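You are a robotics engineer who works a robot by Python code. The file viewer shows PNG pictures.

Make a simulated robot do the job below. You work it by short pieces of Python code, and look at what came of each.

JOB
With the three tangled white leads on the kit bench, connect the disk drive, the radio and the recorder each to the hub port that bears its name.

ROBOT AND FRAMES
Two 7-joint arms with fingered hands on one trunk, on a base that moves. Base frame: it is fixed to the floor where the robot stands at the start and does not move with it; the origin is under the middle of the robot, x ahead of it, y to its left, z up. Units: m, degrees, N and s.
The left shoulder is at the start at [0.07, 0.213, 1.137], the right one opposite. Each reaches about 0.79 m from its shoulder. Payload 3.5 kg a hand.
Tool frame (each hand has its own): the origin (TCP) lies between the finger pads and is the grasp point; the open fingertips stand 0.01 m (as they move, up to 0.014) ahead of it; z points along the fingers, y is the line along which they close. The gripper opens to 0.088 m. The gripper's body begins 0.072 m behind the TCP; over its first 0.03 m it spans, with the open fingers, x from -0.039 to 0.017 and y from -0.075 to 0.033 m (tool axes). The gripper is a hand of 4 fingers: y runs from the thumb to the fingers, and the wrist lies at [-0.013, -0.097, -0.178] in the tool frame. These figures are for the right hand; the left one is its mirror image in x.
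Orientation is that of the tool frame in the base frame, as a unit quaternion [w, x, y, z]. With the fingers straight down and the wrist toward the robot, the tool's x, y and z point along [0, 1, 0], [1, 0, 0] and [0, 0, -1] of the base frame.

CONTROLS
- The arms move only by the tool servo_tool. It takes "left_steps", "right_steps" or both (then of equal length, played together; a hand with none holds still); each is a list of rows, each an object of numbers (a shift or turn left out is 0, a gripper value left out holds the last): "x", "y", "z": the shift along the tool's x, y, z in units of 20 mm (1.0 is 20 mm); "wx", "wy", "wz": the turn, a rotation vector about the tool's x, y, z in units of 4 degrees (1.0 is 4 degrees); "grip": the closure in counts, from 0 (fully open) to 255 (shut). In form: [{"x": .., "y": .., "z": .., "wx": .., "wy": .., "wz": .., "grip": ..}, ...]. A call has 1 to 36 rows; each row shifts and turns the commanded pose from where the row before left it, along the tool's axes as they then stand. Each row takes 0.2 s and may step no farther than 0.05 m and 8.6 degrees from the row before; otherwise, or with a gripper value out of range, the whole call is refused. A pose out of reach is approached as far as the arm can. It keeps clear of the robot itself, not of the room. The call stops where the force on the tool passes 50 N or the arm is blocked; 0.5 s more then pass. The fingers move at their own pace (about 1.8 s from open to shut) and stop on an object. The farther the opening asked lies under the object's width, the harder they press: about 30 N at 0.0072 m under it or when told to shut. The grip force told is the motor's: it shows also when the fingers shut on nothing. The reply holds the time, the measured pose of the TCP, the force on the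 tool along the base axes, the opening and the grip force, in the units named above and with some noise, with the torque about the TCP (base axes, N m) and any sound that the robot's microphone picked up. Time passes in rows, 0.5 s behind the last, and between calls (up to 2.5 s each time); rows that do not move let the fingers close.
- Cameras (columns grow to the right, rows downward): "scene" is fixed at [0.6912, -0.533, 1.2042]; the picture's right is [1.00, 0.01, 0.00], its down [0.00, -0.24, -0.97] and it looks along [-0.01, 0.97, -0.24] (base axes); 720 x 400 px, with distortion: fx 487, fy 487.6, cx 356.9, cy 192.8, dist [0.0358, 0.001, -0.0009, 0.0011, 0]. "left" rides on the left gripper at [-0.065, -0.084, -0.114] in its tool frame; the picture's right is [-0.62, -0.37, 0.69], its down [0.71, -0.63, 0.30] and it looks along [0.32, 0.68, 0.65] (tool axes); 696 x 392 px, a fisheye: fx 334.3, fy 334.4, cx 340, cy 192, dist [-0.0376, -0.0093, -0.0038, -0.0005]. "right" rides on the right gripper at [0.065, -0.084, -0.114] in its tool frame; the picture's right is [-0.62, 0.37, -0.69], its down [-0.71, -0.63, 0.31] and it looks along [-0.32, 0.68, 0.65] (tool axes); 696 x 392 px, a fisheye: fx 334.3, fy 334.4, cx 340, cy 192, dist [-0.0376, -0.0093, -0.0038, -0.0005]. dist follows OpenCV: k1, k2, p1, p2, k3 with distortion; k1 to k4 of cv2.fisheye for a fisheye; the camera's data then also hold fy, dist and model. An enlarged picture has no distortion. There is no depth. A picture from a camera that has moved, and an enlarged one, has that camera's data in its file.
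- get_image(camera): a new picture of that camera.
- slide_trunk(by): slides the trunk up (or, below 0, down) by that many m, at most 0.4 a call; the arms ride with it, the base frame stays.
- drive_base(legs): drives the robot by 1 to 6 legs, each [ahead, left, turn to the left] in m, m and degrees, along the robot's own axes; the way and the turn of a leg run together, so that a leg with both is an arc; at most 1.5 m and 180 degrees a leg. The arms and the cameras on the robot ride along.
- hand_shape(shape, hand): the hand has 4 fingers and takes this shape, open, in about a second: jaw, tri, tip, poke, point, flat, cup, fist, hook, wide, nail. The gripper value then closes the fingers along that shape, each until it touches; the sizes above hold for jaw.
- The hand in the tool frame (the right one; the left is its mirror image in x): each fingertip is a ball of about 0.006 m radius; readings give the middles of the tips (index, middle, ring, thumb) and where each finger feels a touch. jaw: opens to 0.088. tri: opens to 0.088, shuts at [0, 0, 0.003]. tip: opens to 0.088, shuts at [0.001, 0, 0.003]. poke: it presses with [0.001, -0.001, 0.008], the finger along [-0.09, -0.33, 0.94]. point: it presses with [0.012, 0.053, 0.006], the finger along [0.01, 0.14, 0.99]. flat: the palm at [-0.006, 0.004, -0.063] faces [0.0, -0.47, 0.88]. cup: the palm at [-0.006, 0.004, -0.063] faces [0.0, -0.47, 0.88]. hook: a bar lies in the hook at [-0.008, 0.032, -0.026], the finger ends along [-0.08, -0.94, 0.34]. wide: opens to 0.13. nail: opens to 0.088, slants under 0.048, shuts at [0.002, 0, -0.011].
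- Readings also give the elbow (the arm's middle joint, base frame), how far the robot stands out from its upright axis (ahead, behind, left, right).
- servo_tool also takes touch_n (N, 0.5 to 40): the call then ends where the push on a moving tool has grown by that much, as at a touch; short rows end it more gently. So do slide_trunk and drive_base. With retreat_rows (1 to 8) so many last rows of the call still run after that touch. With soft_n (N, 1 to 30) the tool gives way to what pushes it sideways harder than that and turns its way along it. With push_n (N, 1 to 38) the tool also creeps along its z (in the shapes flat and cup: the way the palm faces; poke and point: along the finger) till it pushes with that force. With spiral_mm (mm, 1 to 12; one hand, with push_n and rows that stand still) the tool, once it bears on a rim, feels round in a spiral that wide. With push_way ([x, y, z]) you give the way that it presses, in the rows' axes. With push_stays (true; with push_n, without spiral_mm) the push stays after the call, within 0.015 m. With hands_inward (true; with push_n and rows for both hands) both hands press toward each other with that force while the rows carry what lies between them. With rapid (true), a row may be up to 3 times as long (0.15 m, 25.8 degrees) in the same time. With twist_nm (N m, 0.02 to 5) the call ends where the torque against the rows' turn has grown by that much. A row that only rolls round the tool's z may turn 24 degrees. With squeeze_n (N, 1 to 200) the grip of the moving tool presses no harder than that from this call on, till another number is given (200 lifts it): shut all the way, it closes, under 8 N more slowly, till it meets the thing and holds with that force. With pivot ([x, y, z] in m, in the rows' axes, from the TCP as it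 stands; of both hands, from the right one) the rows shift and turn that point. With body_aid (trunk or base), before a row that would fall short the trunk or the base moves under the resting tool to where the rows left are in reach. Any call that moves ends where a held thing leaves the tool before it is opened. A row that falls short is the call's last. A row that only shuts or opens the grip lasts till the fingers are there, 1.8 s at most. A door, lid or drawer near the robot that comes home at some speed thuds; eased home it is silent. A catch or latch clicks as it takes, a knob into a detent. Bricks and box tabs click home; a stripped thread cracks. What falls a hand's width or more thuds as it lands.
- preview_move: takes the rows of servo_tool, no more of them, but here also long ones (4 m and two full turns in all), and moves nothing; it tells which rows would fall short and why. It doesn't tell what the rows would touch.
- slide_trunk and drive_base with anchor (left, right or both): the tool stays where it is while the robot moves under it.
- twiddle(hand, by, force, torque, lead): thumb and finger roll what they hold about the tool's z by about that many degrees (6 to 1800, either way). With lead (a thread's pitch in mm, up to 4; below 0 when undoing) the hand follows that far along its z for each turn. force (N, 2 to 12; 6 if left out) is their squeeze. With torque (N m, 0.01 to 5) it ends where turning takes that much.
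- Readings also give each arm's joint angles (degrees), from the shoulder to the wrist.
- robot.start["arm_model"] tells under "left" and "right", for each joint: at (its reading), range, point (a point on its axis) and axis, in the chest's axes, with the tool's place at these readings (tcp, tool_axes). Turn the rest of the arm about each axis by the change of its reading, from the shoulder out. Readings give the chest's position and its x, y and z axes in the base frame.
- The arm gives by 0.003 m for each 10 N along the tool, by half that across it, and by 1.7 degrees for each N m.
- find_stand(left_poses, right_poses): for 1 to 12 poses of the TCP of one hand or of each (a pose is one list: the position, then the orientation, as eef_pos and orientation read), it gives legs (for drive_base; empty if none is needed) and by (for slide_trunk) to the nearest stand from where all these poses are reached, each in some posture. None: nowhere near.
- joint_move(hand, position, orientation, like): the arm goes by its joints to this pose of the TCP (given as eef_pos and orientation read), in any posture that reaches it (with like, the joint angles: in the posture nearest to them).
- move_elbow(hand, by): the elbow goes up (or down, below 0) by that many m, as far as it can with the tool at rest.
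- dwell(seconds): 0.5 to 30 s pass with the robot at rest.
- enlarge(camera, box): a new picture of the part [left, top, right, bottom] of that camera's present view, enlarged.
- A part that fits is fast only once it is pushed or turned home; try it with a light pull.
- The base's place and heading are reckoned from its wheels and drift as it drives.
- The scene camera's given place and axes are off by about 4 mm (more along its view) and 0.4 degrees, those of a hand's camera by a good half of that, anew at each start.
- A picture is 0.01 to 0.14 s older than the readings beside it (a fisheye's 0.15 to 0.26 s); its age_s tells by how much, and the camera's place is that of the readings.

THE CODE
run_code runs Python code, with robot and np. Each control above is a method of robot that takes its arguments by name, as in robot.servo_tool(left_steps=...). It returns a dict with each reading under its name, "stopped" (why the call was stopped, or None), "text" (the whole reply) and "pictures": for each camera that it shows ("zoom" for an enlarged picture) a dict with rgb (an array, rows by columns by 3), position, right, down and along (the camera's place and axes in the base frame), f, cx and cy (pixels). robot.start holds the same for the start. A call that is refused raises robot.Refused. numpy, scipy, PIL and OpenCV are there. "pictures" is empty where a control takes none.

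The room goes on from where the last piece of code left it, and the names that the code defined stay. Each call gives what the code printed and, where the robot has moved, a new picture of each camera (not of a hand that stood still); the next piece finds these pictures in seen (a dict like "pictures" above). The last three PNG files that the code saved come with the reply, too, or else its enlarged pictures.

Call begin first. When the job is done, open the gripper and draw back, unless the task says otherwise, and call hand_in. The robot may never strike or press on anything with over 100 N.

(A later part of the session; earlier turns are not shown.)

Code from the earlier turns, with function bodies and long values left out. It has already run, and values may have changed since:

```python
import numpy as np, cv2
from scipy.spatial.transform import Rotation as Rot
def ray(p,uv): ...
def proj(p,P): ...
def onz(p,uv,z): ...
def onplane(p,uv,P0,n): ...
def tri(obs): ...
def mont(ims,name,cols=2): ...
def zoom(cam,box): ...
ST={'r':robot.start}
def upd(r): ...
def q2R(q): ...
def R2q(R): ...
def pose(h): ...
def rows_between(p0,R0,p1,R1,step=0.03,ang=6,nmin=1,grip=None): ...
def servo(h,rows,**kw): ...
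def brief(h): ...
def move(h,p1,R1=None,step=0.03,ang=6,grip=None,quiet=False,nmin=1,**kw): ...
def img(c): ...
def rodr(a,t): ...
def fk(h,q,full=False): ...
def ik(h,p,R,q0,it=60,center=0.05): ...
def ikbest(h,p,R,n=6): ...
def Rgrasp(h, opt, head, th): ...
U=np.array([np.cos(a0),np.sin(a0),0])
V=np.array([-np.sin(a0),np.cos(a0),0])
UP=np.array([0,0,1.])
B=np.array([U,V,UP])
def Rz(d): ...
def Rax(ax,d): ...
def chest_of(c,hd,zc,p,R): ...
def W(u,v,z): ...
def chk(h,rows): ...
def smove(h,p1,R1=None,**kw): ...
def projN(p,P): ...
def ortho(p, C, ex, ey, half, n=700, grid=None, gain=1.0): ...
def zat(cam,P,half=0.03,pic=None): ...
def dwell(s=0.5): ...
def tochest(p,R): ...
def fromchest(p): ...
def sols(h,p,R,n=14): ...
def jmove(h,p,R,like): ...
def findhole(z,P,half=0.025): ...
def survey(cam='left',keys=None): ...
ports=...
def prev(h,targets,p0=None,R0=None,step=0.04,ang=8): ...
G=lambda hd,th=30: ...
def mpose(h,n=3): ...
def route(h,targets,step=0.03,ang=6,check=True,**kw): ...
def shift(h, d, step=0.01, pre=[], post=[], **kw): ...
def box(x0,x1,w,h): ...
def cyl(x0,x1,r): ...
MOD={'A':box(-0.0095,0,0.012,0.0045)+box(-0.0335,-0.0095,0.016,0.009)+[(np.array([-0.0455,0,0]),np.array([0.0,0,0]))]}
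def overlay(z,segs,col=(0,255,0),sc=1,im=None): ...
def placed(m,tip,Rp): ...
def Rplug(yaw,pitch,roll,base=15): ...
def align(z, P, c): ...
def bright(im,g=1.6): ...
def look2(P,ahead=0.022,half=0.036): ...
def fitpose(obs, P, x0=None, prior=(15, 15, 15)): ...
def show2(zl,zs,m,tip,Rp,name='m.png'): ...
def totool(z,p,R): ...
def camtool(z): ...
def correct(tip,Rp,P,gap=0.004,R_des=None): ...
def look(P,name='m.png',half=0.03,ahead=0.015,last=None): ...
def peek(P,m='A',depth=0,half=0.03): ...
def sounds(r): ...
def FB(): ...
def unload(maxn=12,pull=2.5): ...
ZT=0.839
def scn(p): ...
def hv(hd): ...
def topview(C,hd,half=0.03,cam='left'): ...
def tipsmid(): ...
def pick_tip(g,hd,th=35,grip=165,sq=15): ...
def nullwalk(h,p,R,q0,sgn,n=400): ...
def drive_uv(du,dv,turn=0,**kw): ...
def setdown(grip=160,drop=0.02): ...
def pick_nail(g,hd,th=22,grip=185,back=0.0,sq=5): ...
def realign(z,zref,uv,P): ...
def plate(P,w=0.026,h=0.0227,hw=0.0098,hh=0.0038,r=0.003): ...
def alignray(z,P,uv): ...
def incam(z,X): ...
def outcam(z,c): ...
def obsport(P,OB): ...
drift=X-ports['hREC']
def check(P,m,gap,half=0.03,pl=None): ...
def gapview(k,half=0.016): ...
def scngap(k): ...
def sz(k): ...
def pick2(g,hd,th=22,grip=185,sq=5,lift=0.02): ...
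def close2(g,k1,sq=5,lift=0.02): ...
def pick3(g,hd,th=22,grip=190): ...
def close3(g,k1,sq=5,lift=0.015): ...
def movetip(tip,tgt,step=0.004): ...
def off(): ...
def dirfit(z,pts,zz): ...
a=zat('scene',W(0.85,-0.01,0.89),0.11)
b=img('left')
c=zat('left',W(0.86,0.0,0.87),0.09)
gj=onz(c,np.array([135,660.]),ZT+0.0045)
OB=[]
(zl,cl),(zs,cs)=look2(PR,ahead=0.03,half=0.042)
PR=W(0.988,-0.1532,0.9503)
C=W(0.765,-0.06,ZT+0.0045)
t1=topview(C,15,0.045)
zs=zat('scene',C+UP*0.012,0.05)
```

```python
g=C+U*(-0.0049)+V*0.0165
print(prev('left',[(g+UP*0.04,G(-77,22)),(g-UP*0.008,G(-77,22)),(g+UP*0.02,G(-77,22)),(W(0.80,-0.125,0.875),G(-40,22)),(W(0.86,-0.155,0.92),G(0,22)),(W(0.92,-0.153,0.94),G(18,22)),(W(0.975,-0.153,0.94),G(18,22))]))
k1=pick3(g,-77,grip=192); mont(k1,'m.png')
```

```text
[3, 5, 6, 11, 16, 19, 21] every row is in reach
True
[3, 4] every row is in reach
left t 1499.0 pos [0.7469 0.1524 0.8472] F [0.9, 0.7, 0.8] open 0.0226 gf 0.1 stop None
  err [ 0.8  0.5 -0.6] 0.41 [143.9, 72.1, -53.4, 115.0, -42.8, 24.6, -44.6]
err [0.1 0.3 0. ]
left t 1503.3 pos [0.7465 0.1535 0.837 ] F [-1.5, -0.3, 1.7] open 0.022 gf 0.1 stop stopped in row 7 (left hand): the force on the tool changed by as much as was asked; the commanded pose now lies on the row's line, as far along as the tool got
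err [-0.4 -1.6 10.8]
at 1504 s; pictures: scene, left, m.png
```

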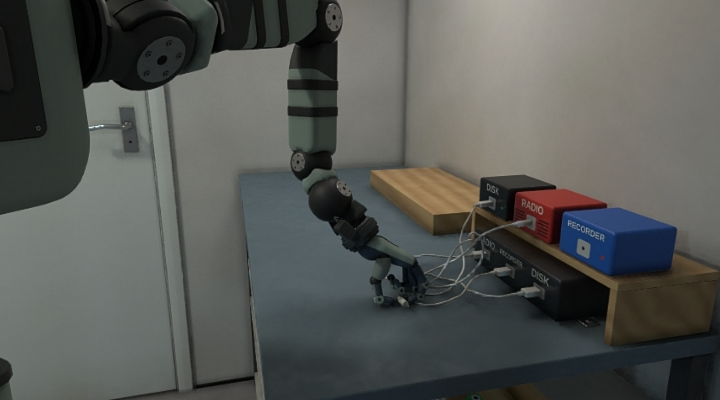

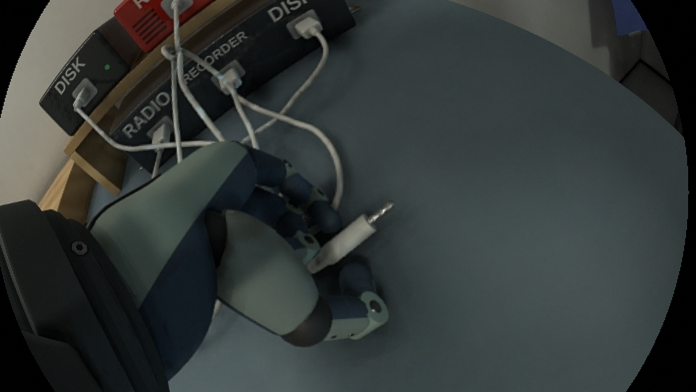

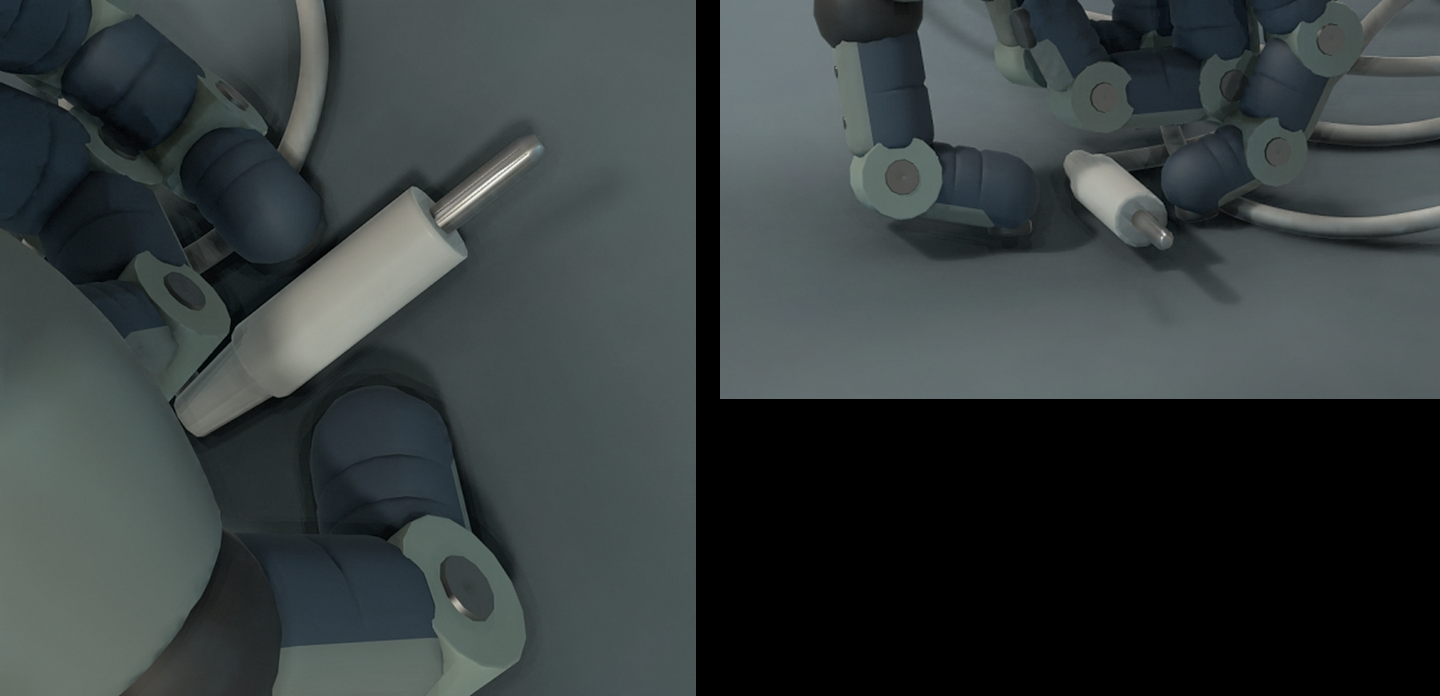

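```python
close3(g,k1,sq=5,lift=0.012)
```

```text
left t 1509.7 pos [0.7469 0.1535 0.8365] F [1.3, 1.0, 3.7] open 0.0036 gf 4.9 stop None
left t 1510.8 pos [0.7464 0.1527 0.8462] F [-0.6, 0.3, 0.2] open 0.0037 gf 5.5 stop None
[[-0.0022, 0.0056, -0.0098], [0.0068, -0.002, -0.0479], [0.0215, -0.004, -0.0539], [-0.002, -0.0111, -0.0123]] [[-0.0024, 0.0021, -0.0099], None, None, [-0.0022, -0.0073, -0.0103]]
at 1512 s; pictures: scene, left, m.png
```

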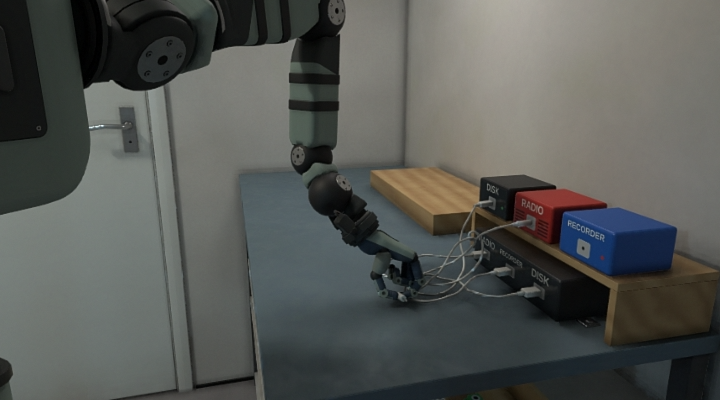

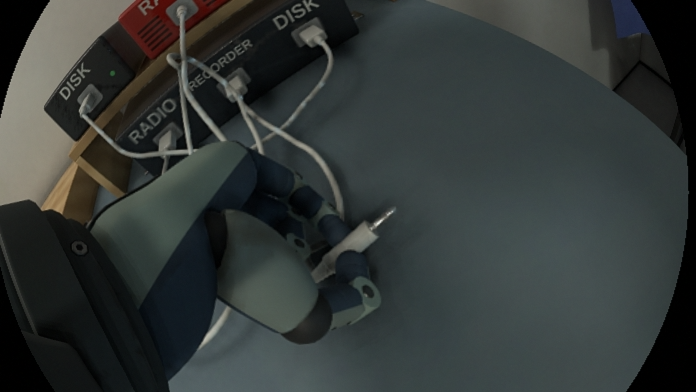

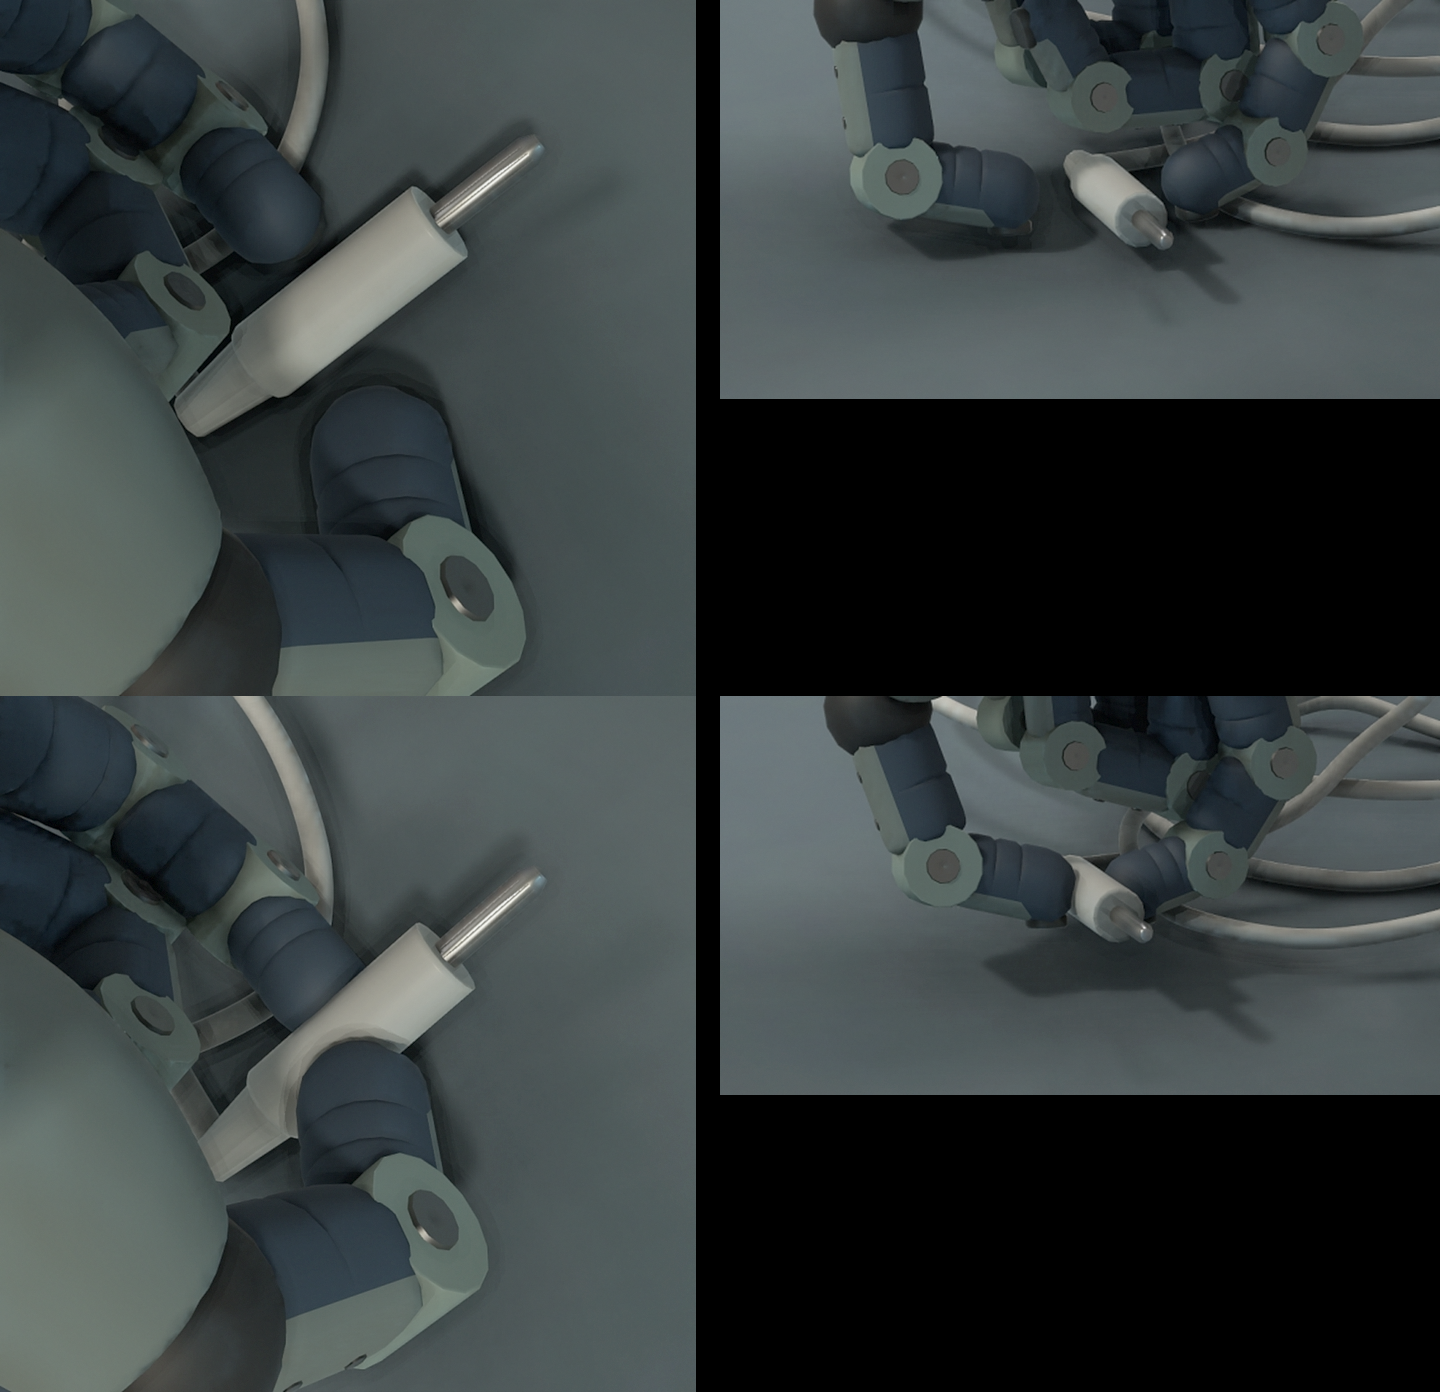

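```python
MOD['J3']=cyl(-0.0135,-0.0015,0.00175)+cyl(-0.0395,-0.0135,0.005)+cyl(-0.0495,-0.0495,0.0026)
P=PR
R=G(16,22); pin=P-U*0.052-UP*0.005; t=pin-R@np.array([-0.003,-0.002,-0.010])
tg=[(W(0.765,-0.06,0.862),G(-75,22)),(W(0.80,-0.125,0.885),G(-42,22)),(W(0.86,-0.155,0.92),G(0,22)),(W(0.90,-0.156,0.932),G(14,22)),(t,R)]
assert prev('left',tg)
p0,R0=pose('left'); rows=[]
for p_,R_ in tg: rows+=rows_between(p0,R0,p_,R_,0.009,4); p0,R0=p_,R_
print(len(rows))
r=servo('left',rows[:18],squeeze_n=7); brief('left'); print(r['left_fingertips'],r.get('left_touch'))
a=img('scene')
if not r['stopped'] and np.linalg.norm(r['left_wrist_force'])<2.5: r=servo('left',rows[18:])
brief('left'); print(r['left_joint angles'],r['left_fingertips'],r.get('left_touch'))
(zl,cl),(zs,cs)=look2(P,ahead=0.03,half=0.042)
mont([bright(zl['rgb'],1.6),bright(zs['rgb'],1.6),a['rgb']],'m.png')
```

```text
[1, 6, 12, 14, 15] every row is in reach
33
left t 1518.4 pos [0.8405 0.0781 0.9053] F [-0.1, 0.0, -0.5] open 0.0026 gf 7.1 stop None
[[-0.0022, 0.0056, -0.0098], [0.0075, -0.0013, -0.0495], [0.0208, -0.0028, -0.0544], [-0.002, -0.0111, -0.0123]] [[-0.0032, 0.001, -0.0092], None, None, [-0.002, -0.0079, -0.0097]]
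left t 1522.8 pos [0.9435 0.0954 0.9387] F [-0.1, 1.0, -0.6] open 0.0026 gf 7.0 stop None
[108.2, 26.8, 15.0, 70.7, 67.5, -12.9, 87.6] [[-0.0022, 0.0056, -0.0098], [0.0075, -0.0013, -0.0495], [0.0208, -0.0028, -0.0544], [-0.002, -0.0111, -0.0123]] [[-0.003, 0.0022, -0.009], None, None, [-0.0021, -0.0059, -0.0095]]
left [ 0.  -1.8  2.6] {'hole': [4.9, 4.9], 'plate': [24.4, 22.9], 'off': [1.1, -1.2]}
scene None None
at 1524 s; pictures: scene, left, m.png
```

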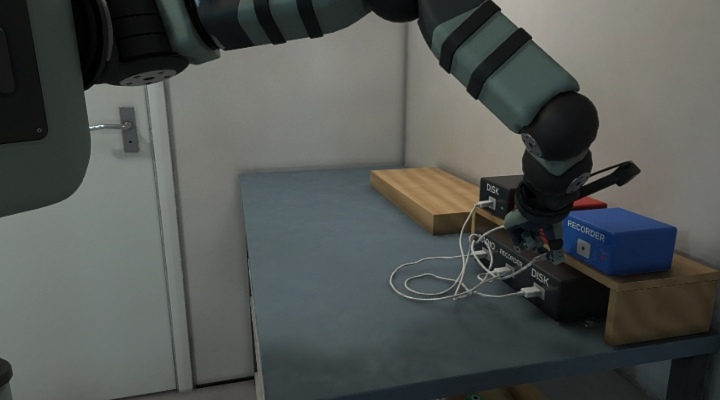

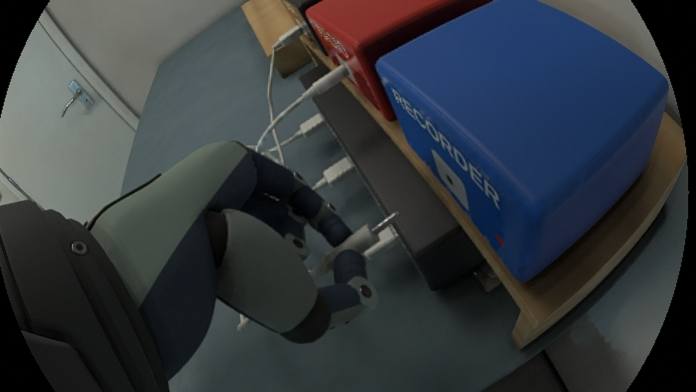

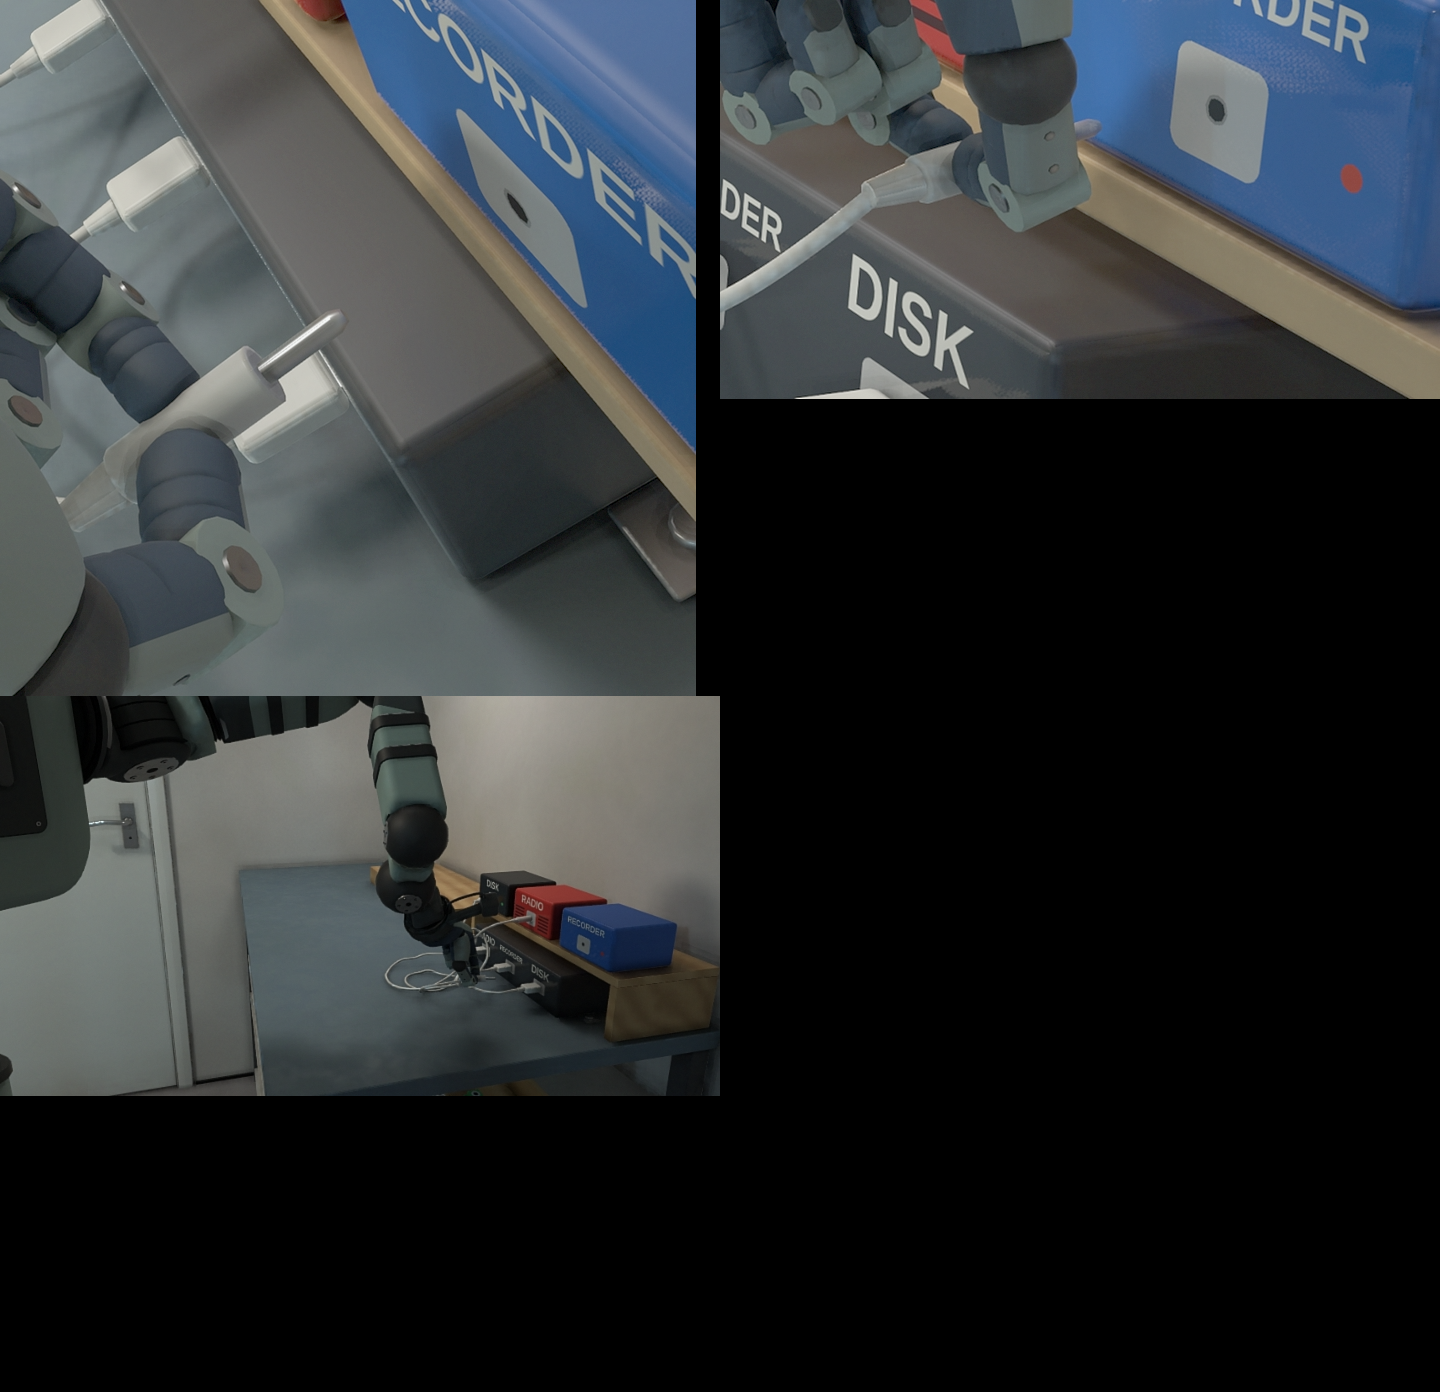

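```python
zla=alignray(zl,P,np.array([517,207.])); zsa=alignray(zs,P,np.array([496,110.])); dsc=zsa['position']-zs['position']
obs=[(zla,np.array([343,317.]),(0,0,0),1),(zla,np.array([264,371.]),(-13.5,0,0),1),(zla,np.array([70,516.]),(-49.5,0,0),0.5),
     (zsa,np.array([380,125.]),(0,0,0),1),(zsa,np.array([148,195.]),(-49.5,0,0),1)]
x,tip,Rp=fitpose(obs,P,np.array([-20,0,0,0,10,0.]),prior=(15,40,15))
mont([overlay(zla,placed('J3',tip,Rp)+plate(P,hw=0.0048,hh=0.0048),im=bright(zl['rgb'],1.6)),overlay(zsa,placed('J3',tip,Rp)+plate(P,hw=0.0048,hh=0.0048),im=bright(zs['rgb'],1.6))],'m.png')
```

```text
tip-port (u,v,z mm), yaw,pitch,roll: [-26.5  -0.4   0.1  -0.7  11.4   0. ] sd [ 0.1  0.3  0.3  0.6  0.5 15. ] res mm [ 0.6 -0.3  0.8  0.6  0.5  0.6 -0.6 -0.5 -0.7 -0.4]
at 1524 s; pictures: m.png
```

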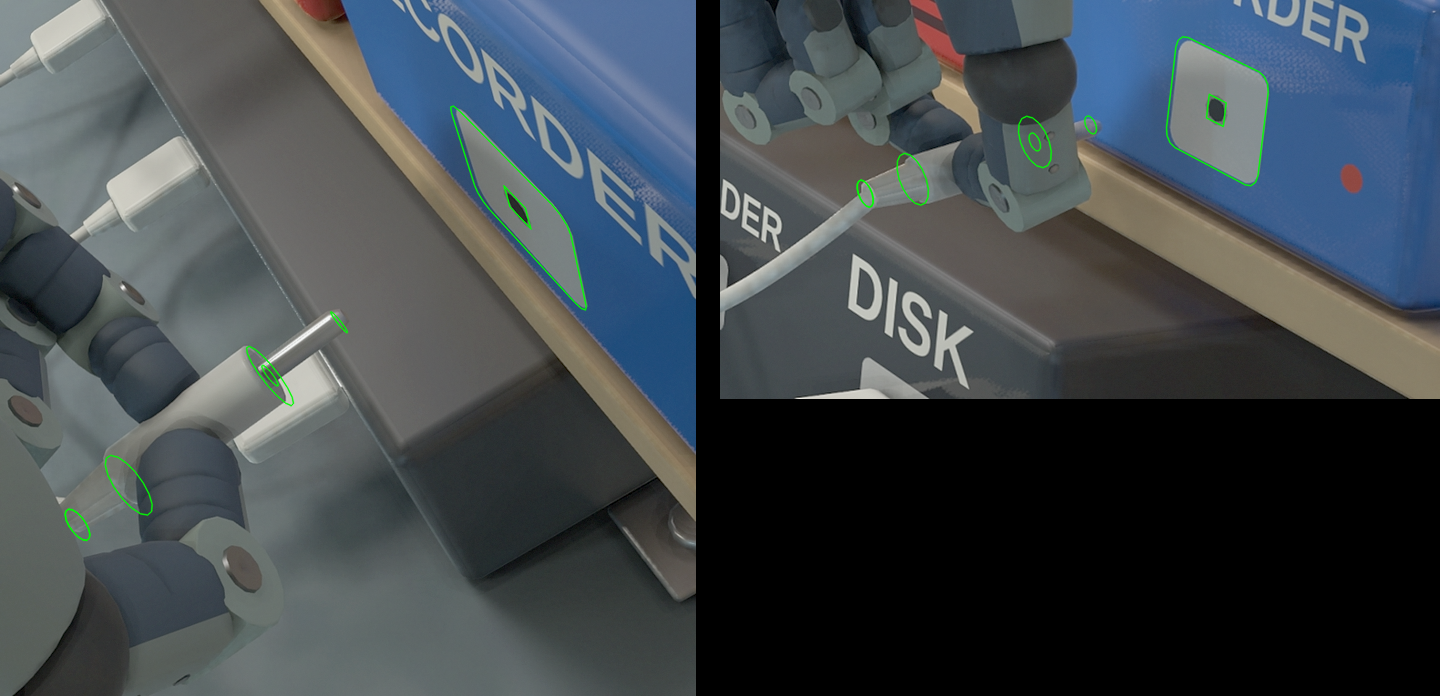

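```python
p_a,_=pose('left')
shift('left',U*0.0195+V*0.0005,step=0.004,post=[{}]); print(np.round(B@(pose('left')[0]-p_a)*1000,1))
zl=zat('left',P-U*0.018,0.034); zs=zat('scene',P-U*0.02+UP*0.010,0.032)
mont([bright(zl['rgb'],1.7),bright(zs['rgb'],1.7)],'m.png'); print(ST['r']['left_fingertips'],ST['r'].get('left_touch'))
```

```text
[20.9  0.6 -2.2]
[[-0.0039, 0.0051, -0.0098], [0.0075, -0.0013, -0.0495], [0.0208, -0.0028, -0.0544], [-0.0015, -0.0109, -0.0114]] [[-0.0024, 0.0022, -0.009], None, None, [-0.0011, -0.0072, -0.01]]
at 1528 s; pictures: scene, left, m.png
```

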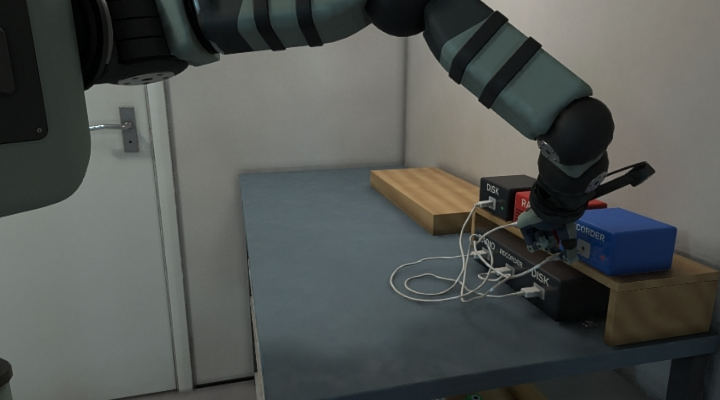

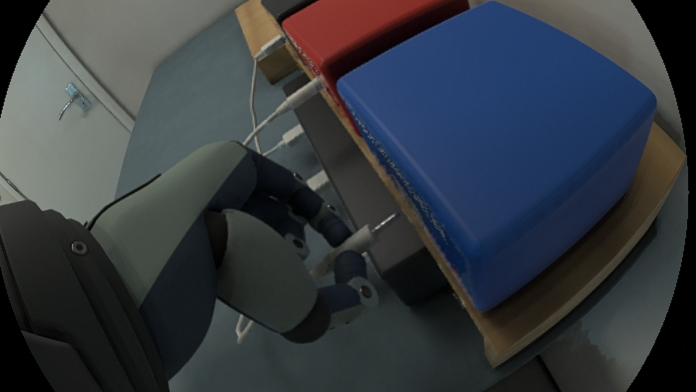

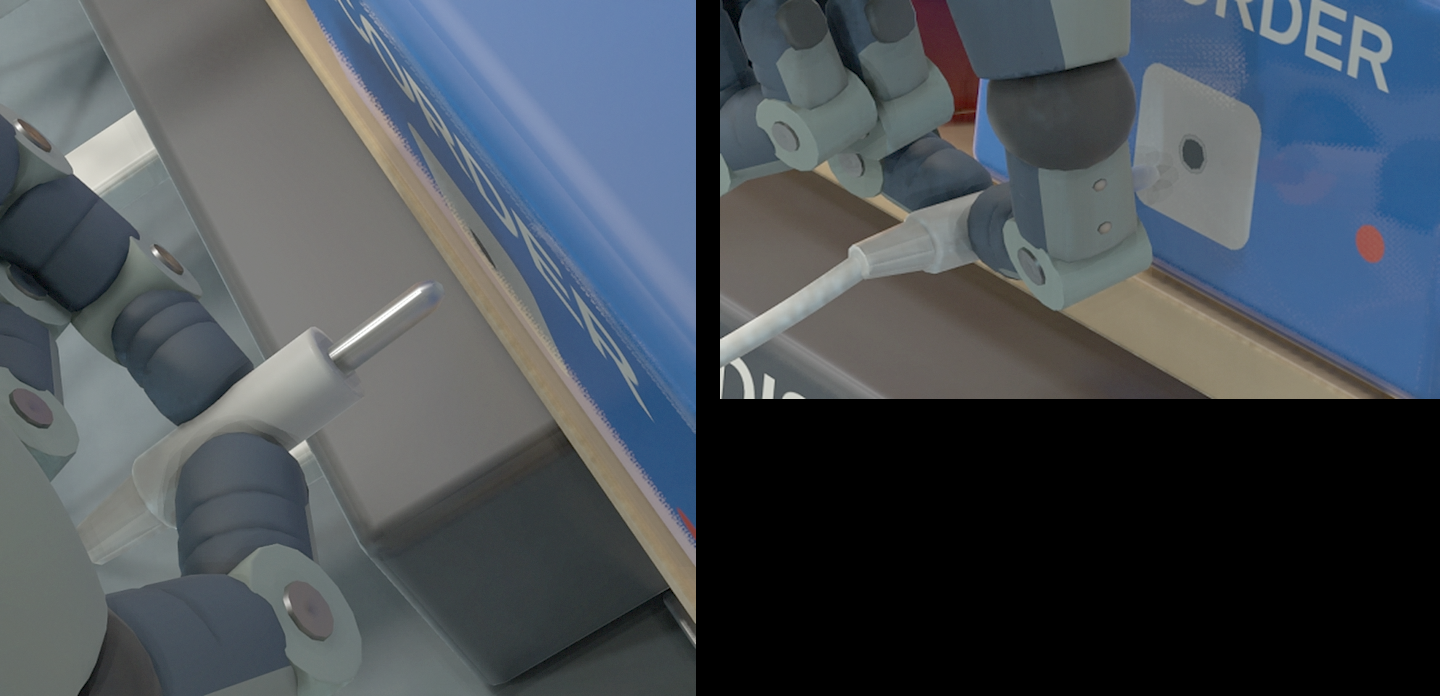

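```python
zla=alignray(zl,P,np.array([483,248.])); zsa=alignray(zs,P,np.array([474,154.])); dsc=zsa['position']-zs['position']
obs=[(zla,np.array([439,288.]),(0,0,0),1.5),(zla,np.array([337,363.]),(-13.5,0,0),0.7),(zla,np.array([88,546.]),(-49.5,0,0),0.3),
     (zsa,np.array([437,174.]),(0,0,0),1.5),(zsa,np.array([138,262.]),(-49.5,0,0),0.5)]
x,tip,Rp=fitpose(obs,P,np.array([-6,0,0,0,10,0.]),prior=(15,40,15))
mont([overlay(zla,placed('J3',tip,Rp)+plate(P,hw=0.0048,hh=0.0048),im=bright(zl['rgb'],1.6)),overlay(zsa,placed('J3',tip,Rp)+plate(P,hw=0.0048,hh=0.0048),im=bright(zs['rgb'],1.6))],'m.png')
```

```text
tip-port (u,v,z mm), yaw,pitch,roll: [-5.9  0.2 -2.6 -0.7 10.5  0. ] sd [ 0.1  0.2  0.2  0.8  0.7 15. ] res mm [ 0.2  0.1  0.3  0.1  0.2  0.2 -0.2 -0.2 -0.2 -0.2]
at 1528 s; pictures: m.png
```

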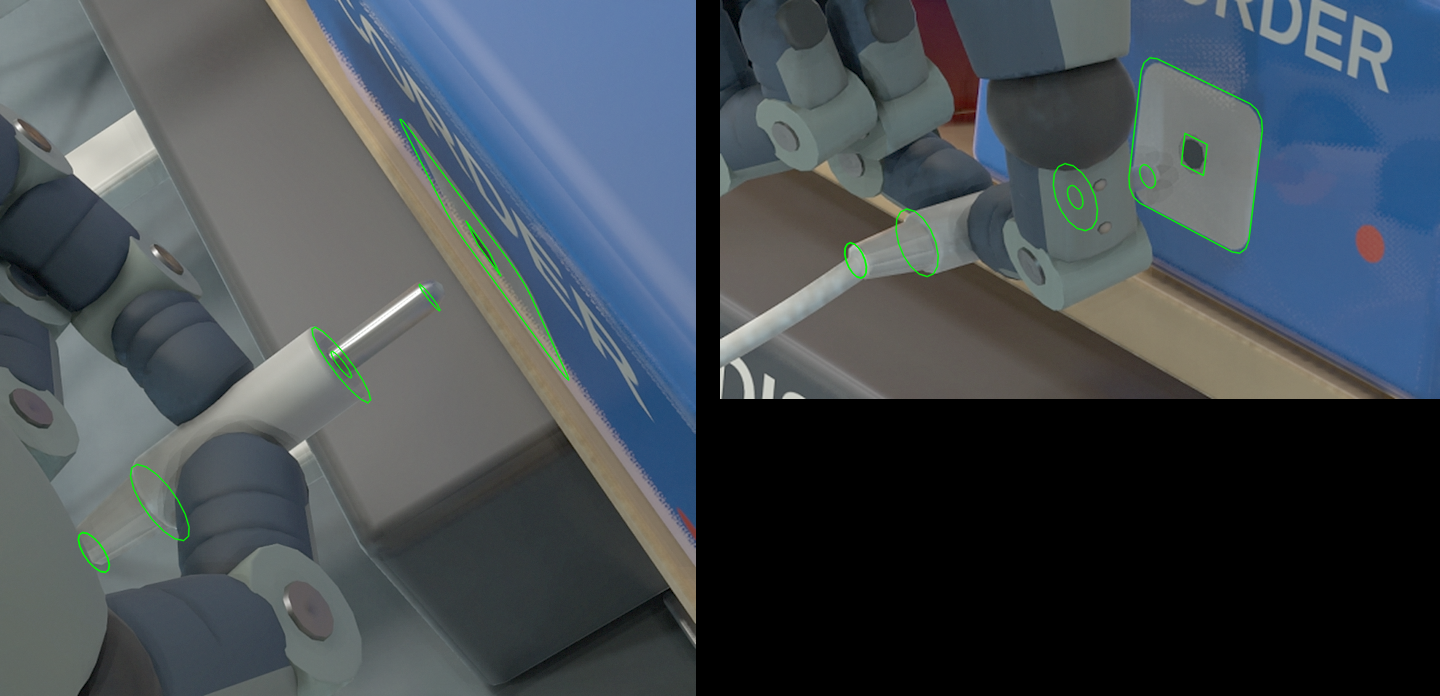

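```python
p_ref=pose('left')[0]-(tip-P)
shift('left',U*0.0018+UP*0.0014,step=0.001,post=[{}]); o=off(); print(np.round(o,1))
def stepto(tg,gain=0.6,du=None):
    o=off(); e=(np.array(tg)-o)*gain
    if du is not None: e[0]=du
    r=shift('left',B.T@e/1000,step=0.001,post=[{}]); print(np.round(off(),1),np.round(FB(),1)); return r
stepto([0,0,-0.4],gain=0.5,du=1.3)
zl=zat('left',P-U*0.018,0.034); zs=zat('scene',P-U*0.008+UP*0.012,0.02)
mont([bright(zl['rgb'],1.7),bright(zs['rgb'],1.7)],'m.png'); print(ST['r']['left_fingertips'],ST['r'].get('left_touch'))
```

```text
[-4.4 -0.4 -1. ]
[-3.2  0.9 -1. ] [0.6 0.2 0. ]
[[-0.0039, 0.0051, -0.0098], [0.0075, -0.0013, -0.0495], [0.0208, -0.0028, -0.0544], [-0.0015, -0.0109, -0.0114]] [[-0.0021, 0.002, -0.0088], None, None, [-0.0012, -0.0072, -0.0108]]
at 1532 s; pictures: scene, left, m.png
```

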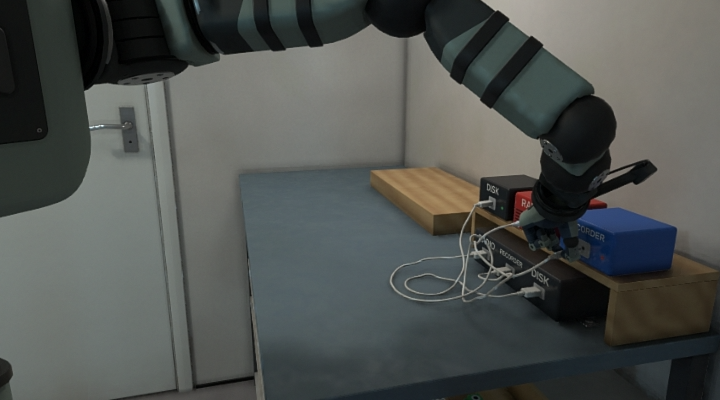

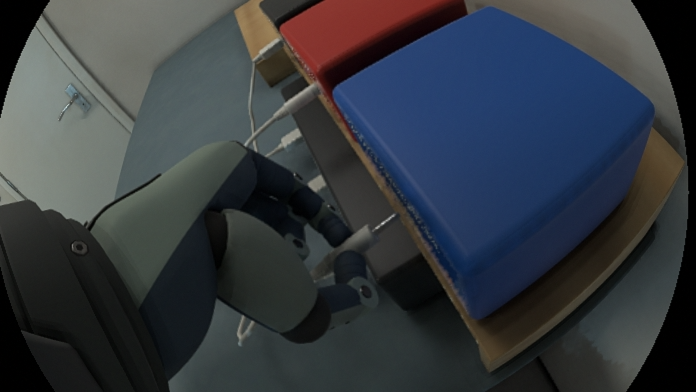

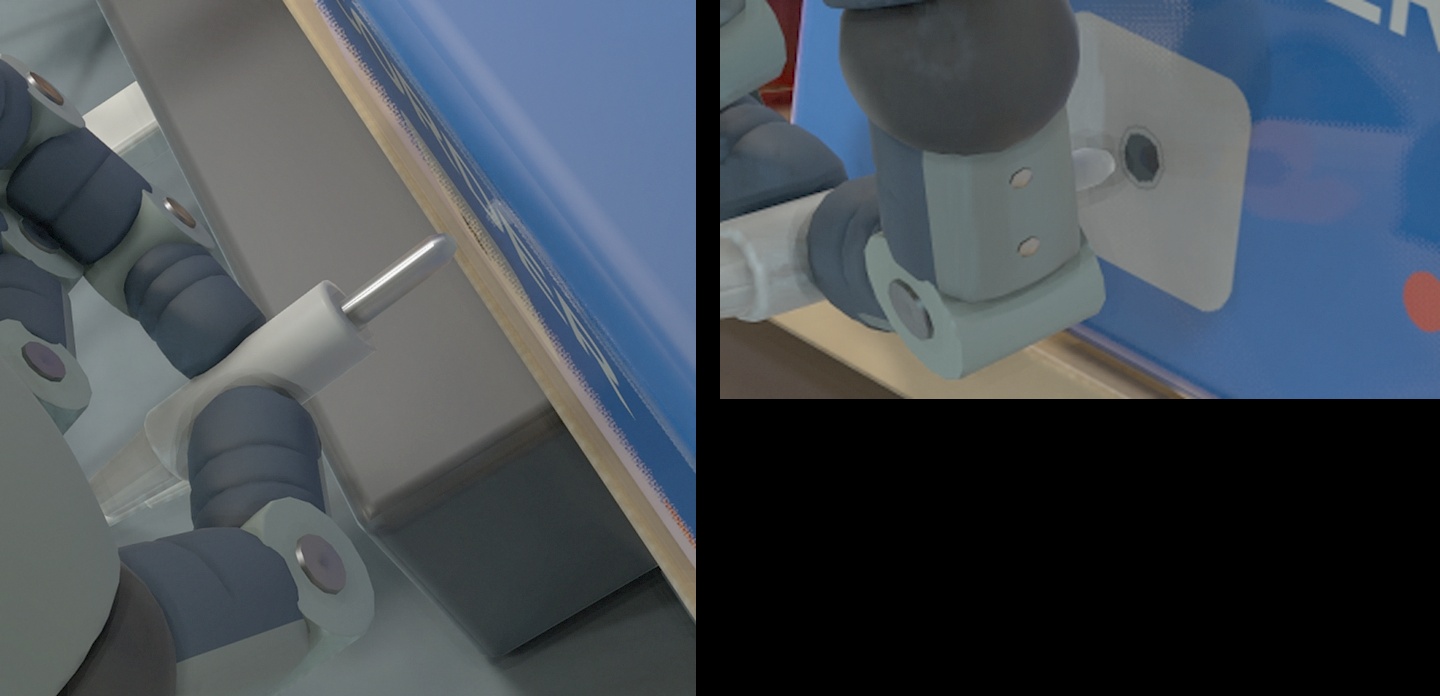

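```python
r=shift('left',U*0.008+UP*0.0012,step=0.0007,touch_n=3,squeeze_n=12); brief('left'); print(np.round(off(),1),np.round(FB(),1),sounds(r))
zl=zat('left',P-U*0.018,0.034); zs=zat('scene',P-U*0.02+UP*0.010,0.032)
mont([bright(zl['rgb'],1.7),bright(zs['rgb'],1.7)],'m.png'); print(ST['r']['left_fingertips'],ST['r'].get('left_touch'))
```

```text
left t 1537.0 pos [0.9713 0.105  0.9382] F [-2.8, -1.6, -0.1] open 0.0009 gf 12.6 stop stopped in row 11 (left hand): the force on the tool changed by as much as was asked; the commanded pose now lies on the row's line, as far along as the tool got
[ 2.6  1.7 -0.9] [-3.1 -0.8 -0.1] []
[[-0.0047, 0.0055, -0.0098], [0.0075, -0.0013, -0.0495], [0.0208, -0.0028, -0.0544], [-0.0007, -0.0102, -0.0118]] [[-0.0024, 0.0026, -0.008], None, None, [-0.0031, -0.0062, -0.0082]]
at 1538 s; pictures: scene, left, m.png
```

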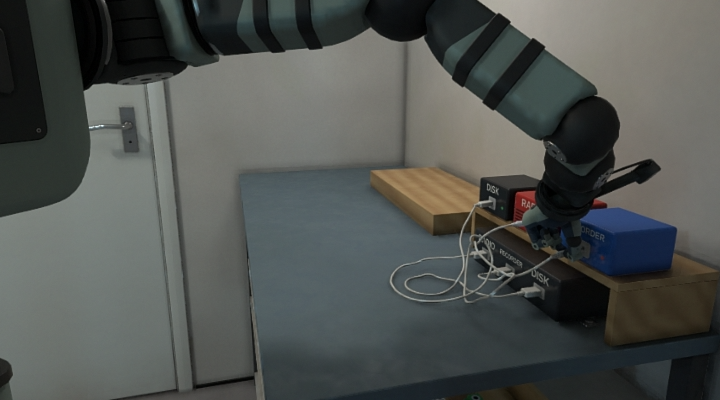

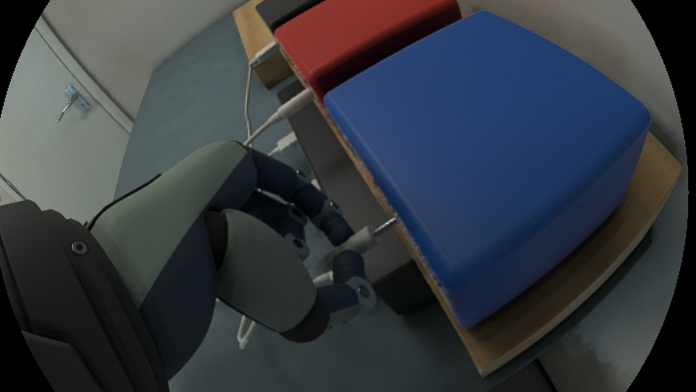

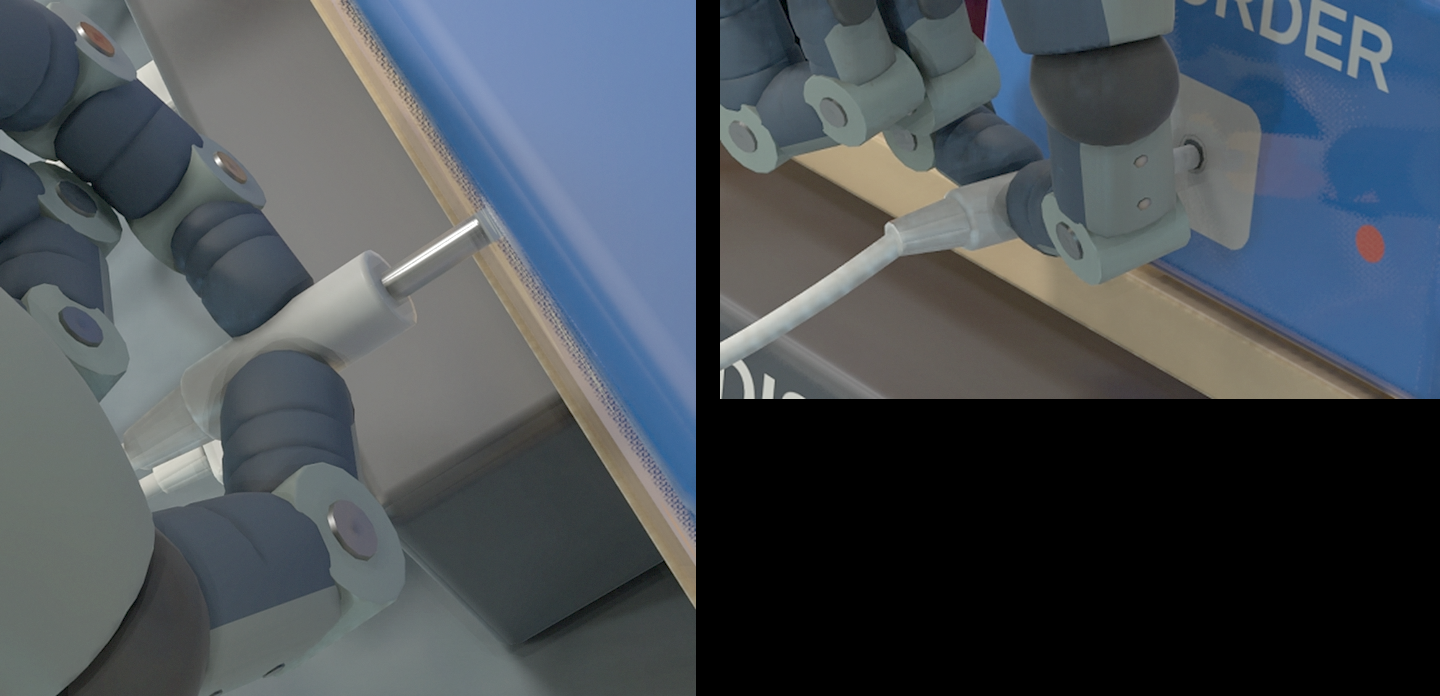

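```python
piv=P+U*0.002
p,R=pose('left'); D=Rot.from_rotvec(V*np.radians(8)).as_matrix()
p1=piv+D@(p-piv)-V*0.001+UP*0.001; R1=D@R
print(np.round(B@(p1-p)*1000,1))
r=servo('left',rows_between(p,R,p1,R1,0.001,1.2)+[{}],squeeze_n=9); print(np.round(B@(pose('left')[0]-p)*1000,1),np.round(FB(),1),r['stopped'])
zl=zat('left',P-U*0.022,0.034); zs=zat('scene',P-U*0.02+UP*0.010,0.032)
zsa=dict(zs); zsa['position']=zs['position']+dsc
mont([bright(zl['rgb'],1.7),overlay(zsa,placed('J3',P+U*0.002,Rplug(-0.7,0,0)),im=bright(zs['rgb'],1.7))],'m.png'); print(ST['r']['left_fingertips'],ST['r'].get('left_touch'))
```

```text
[-1.4 -1.   4.5]
[-1.7 -1.1  5.7] [-2.2 -0.2 -1.4] None
[[-0.005, 0.0048, -0.0103], [0.0075, -0.0013, -0.0495], [0.0208, -0.0028, -0.0544], [-0.0035, -0.0099, -0.0108]] [[-0.0048, 0.0027, -0.0085], None, None, [-0.0041, -0.0072, -0.008]]
at 1542 s; pictures: scene, left, m.png
```

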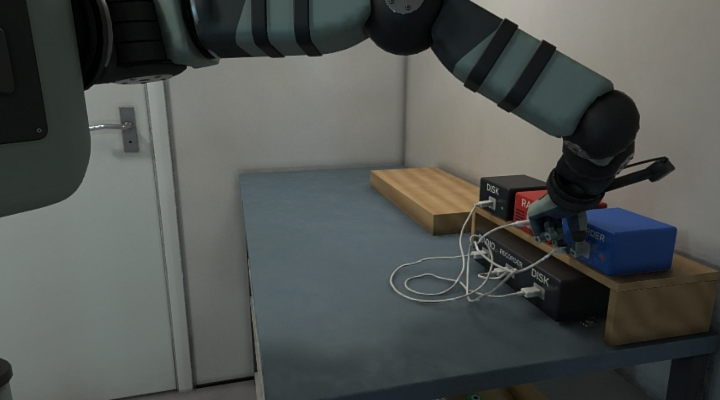

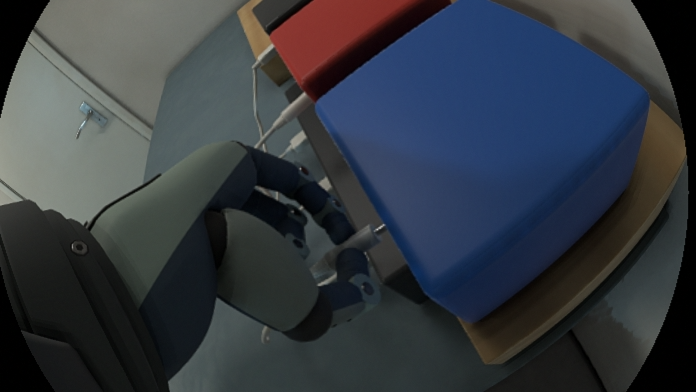

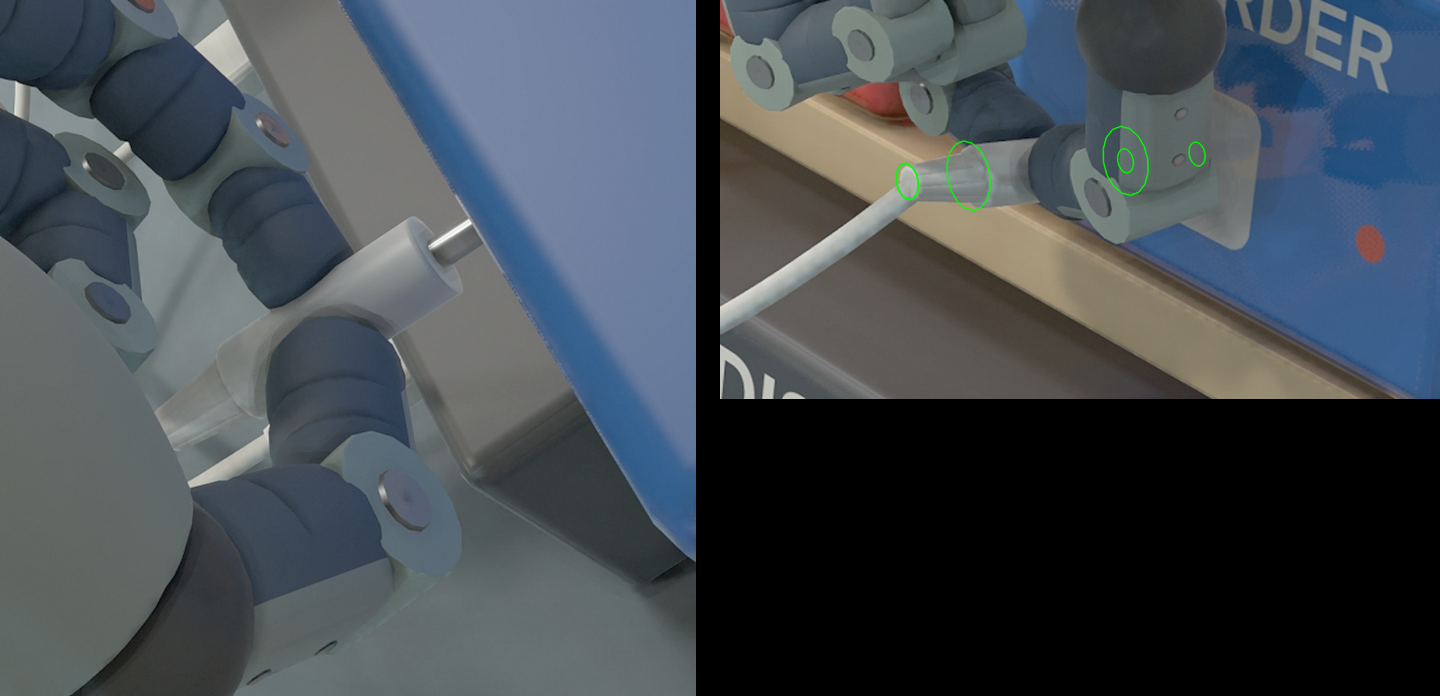

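```python
p_start=pose('left')[0]
def rel(): return np.round(B@(pose('left')[0]-p_start)*1000,1)
def view(d):
    global zl,zs,zsa
    zl=zat('left',P-U*0.022,0.034); zs=zat('scene',P-U*0.02+UP*0.010,0.032)
    zsa=dict(zs); zsa['position']=zs['position']+dsc
    mont([bright(zl['rgb'],1.7),overlay(zsa,placed('J3',P+U*d,Rplug(-0.7,0,0)),im=bright(zs['rgb'],1.7))],'m.png'); print(ST['r']['left_fingertips'],ST['r'].get('left_touch'))
r=shift('left',U*0.013,step=0.0008,touch_n=6,squeeze_n=16); brief('left'); print(rel(),np.round(FB(),1),sounds(r))
view(0.002+rel()[0]/1000)
```

```text
left t 1547.2 pos [0.975  0.1035 0.9435] F [-3.3, -2.9, -0.5] open 0.0008 gf 15.8 stop stopped in row 11 (left hand): the force on the tool changed by as much as was asked; the commanded pose now lies on the row's line, as far along as the tool got
[ 4.9 -1.3 -0.4] [-3.9 -1.9 -0.5] []
[[-0.0024, 0.0054, -0.01], [0.0075, -0.0013, -0.0495], [0.0208, -0.0028, -0.0544], [-0.0035, -0.0099, -0.0108]] [[-0.0017, 0.0019, -0.0075], None, None, [-0.0035, -0.0055, -0.0077]]
at 1548 s; pictures: scene, left, m.png
```

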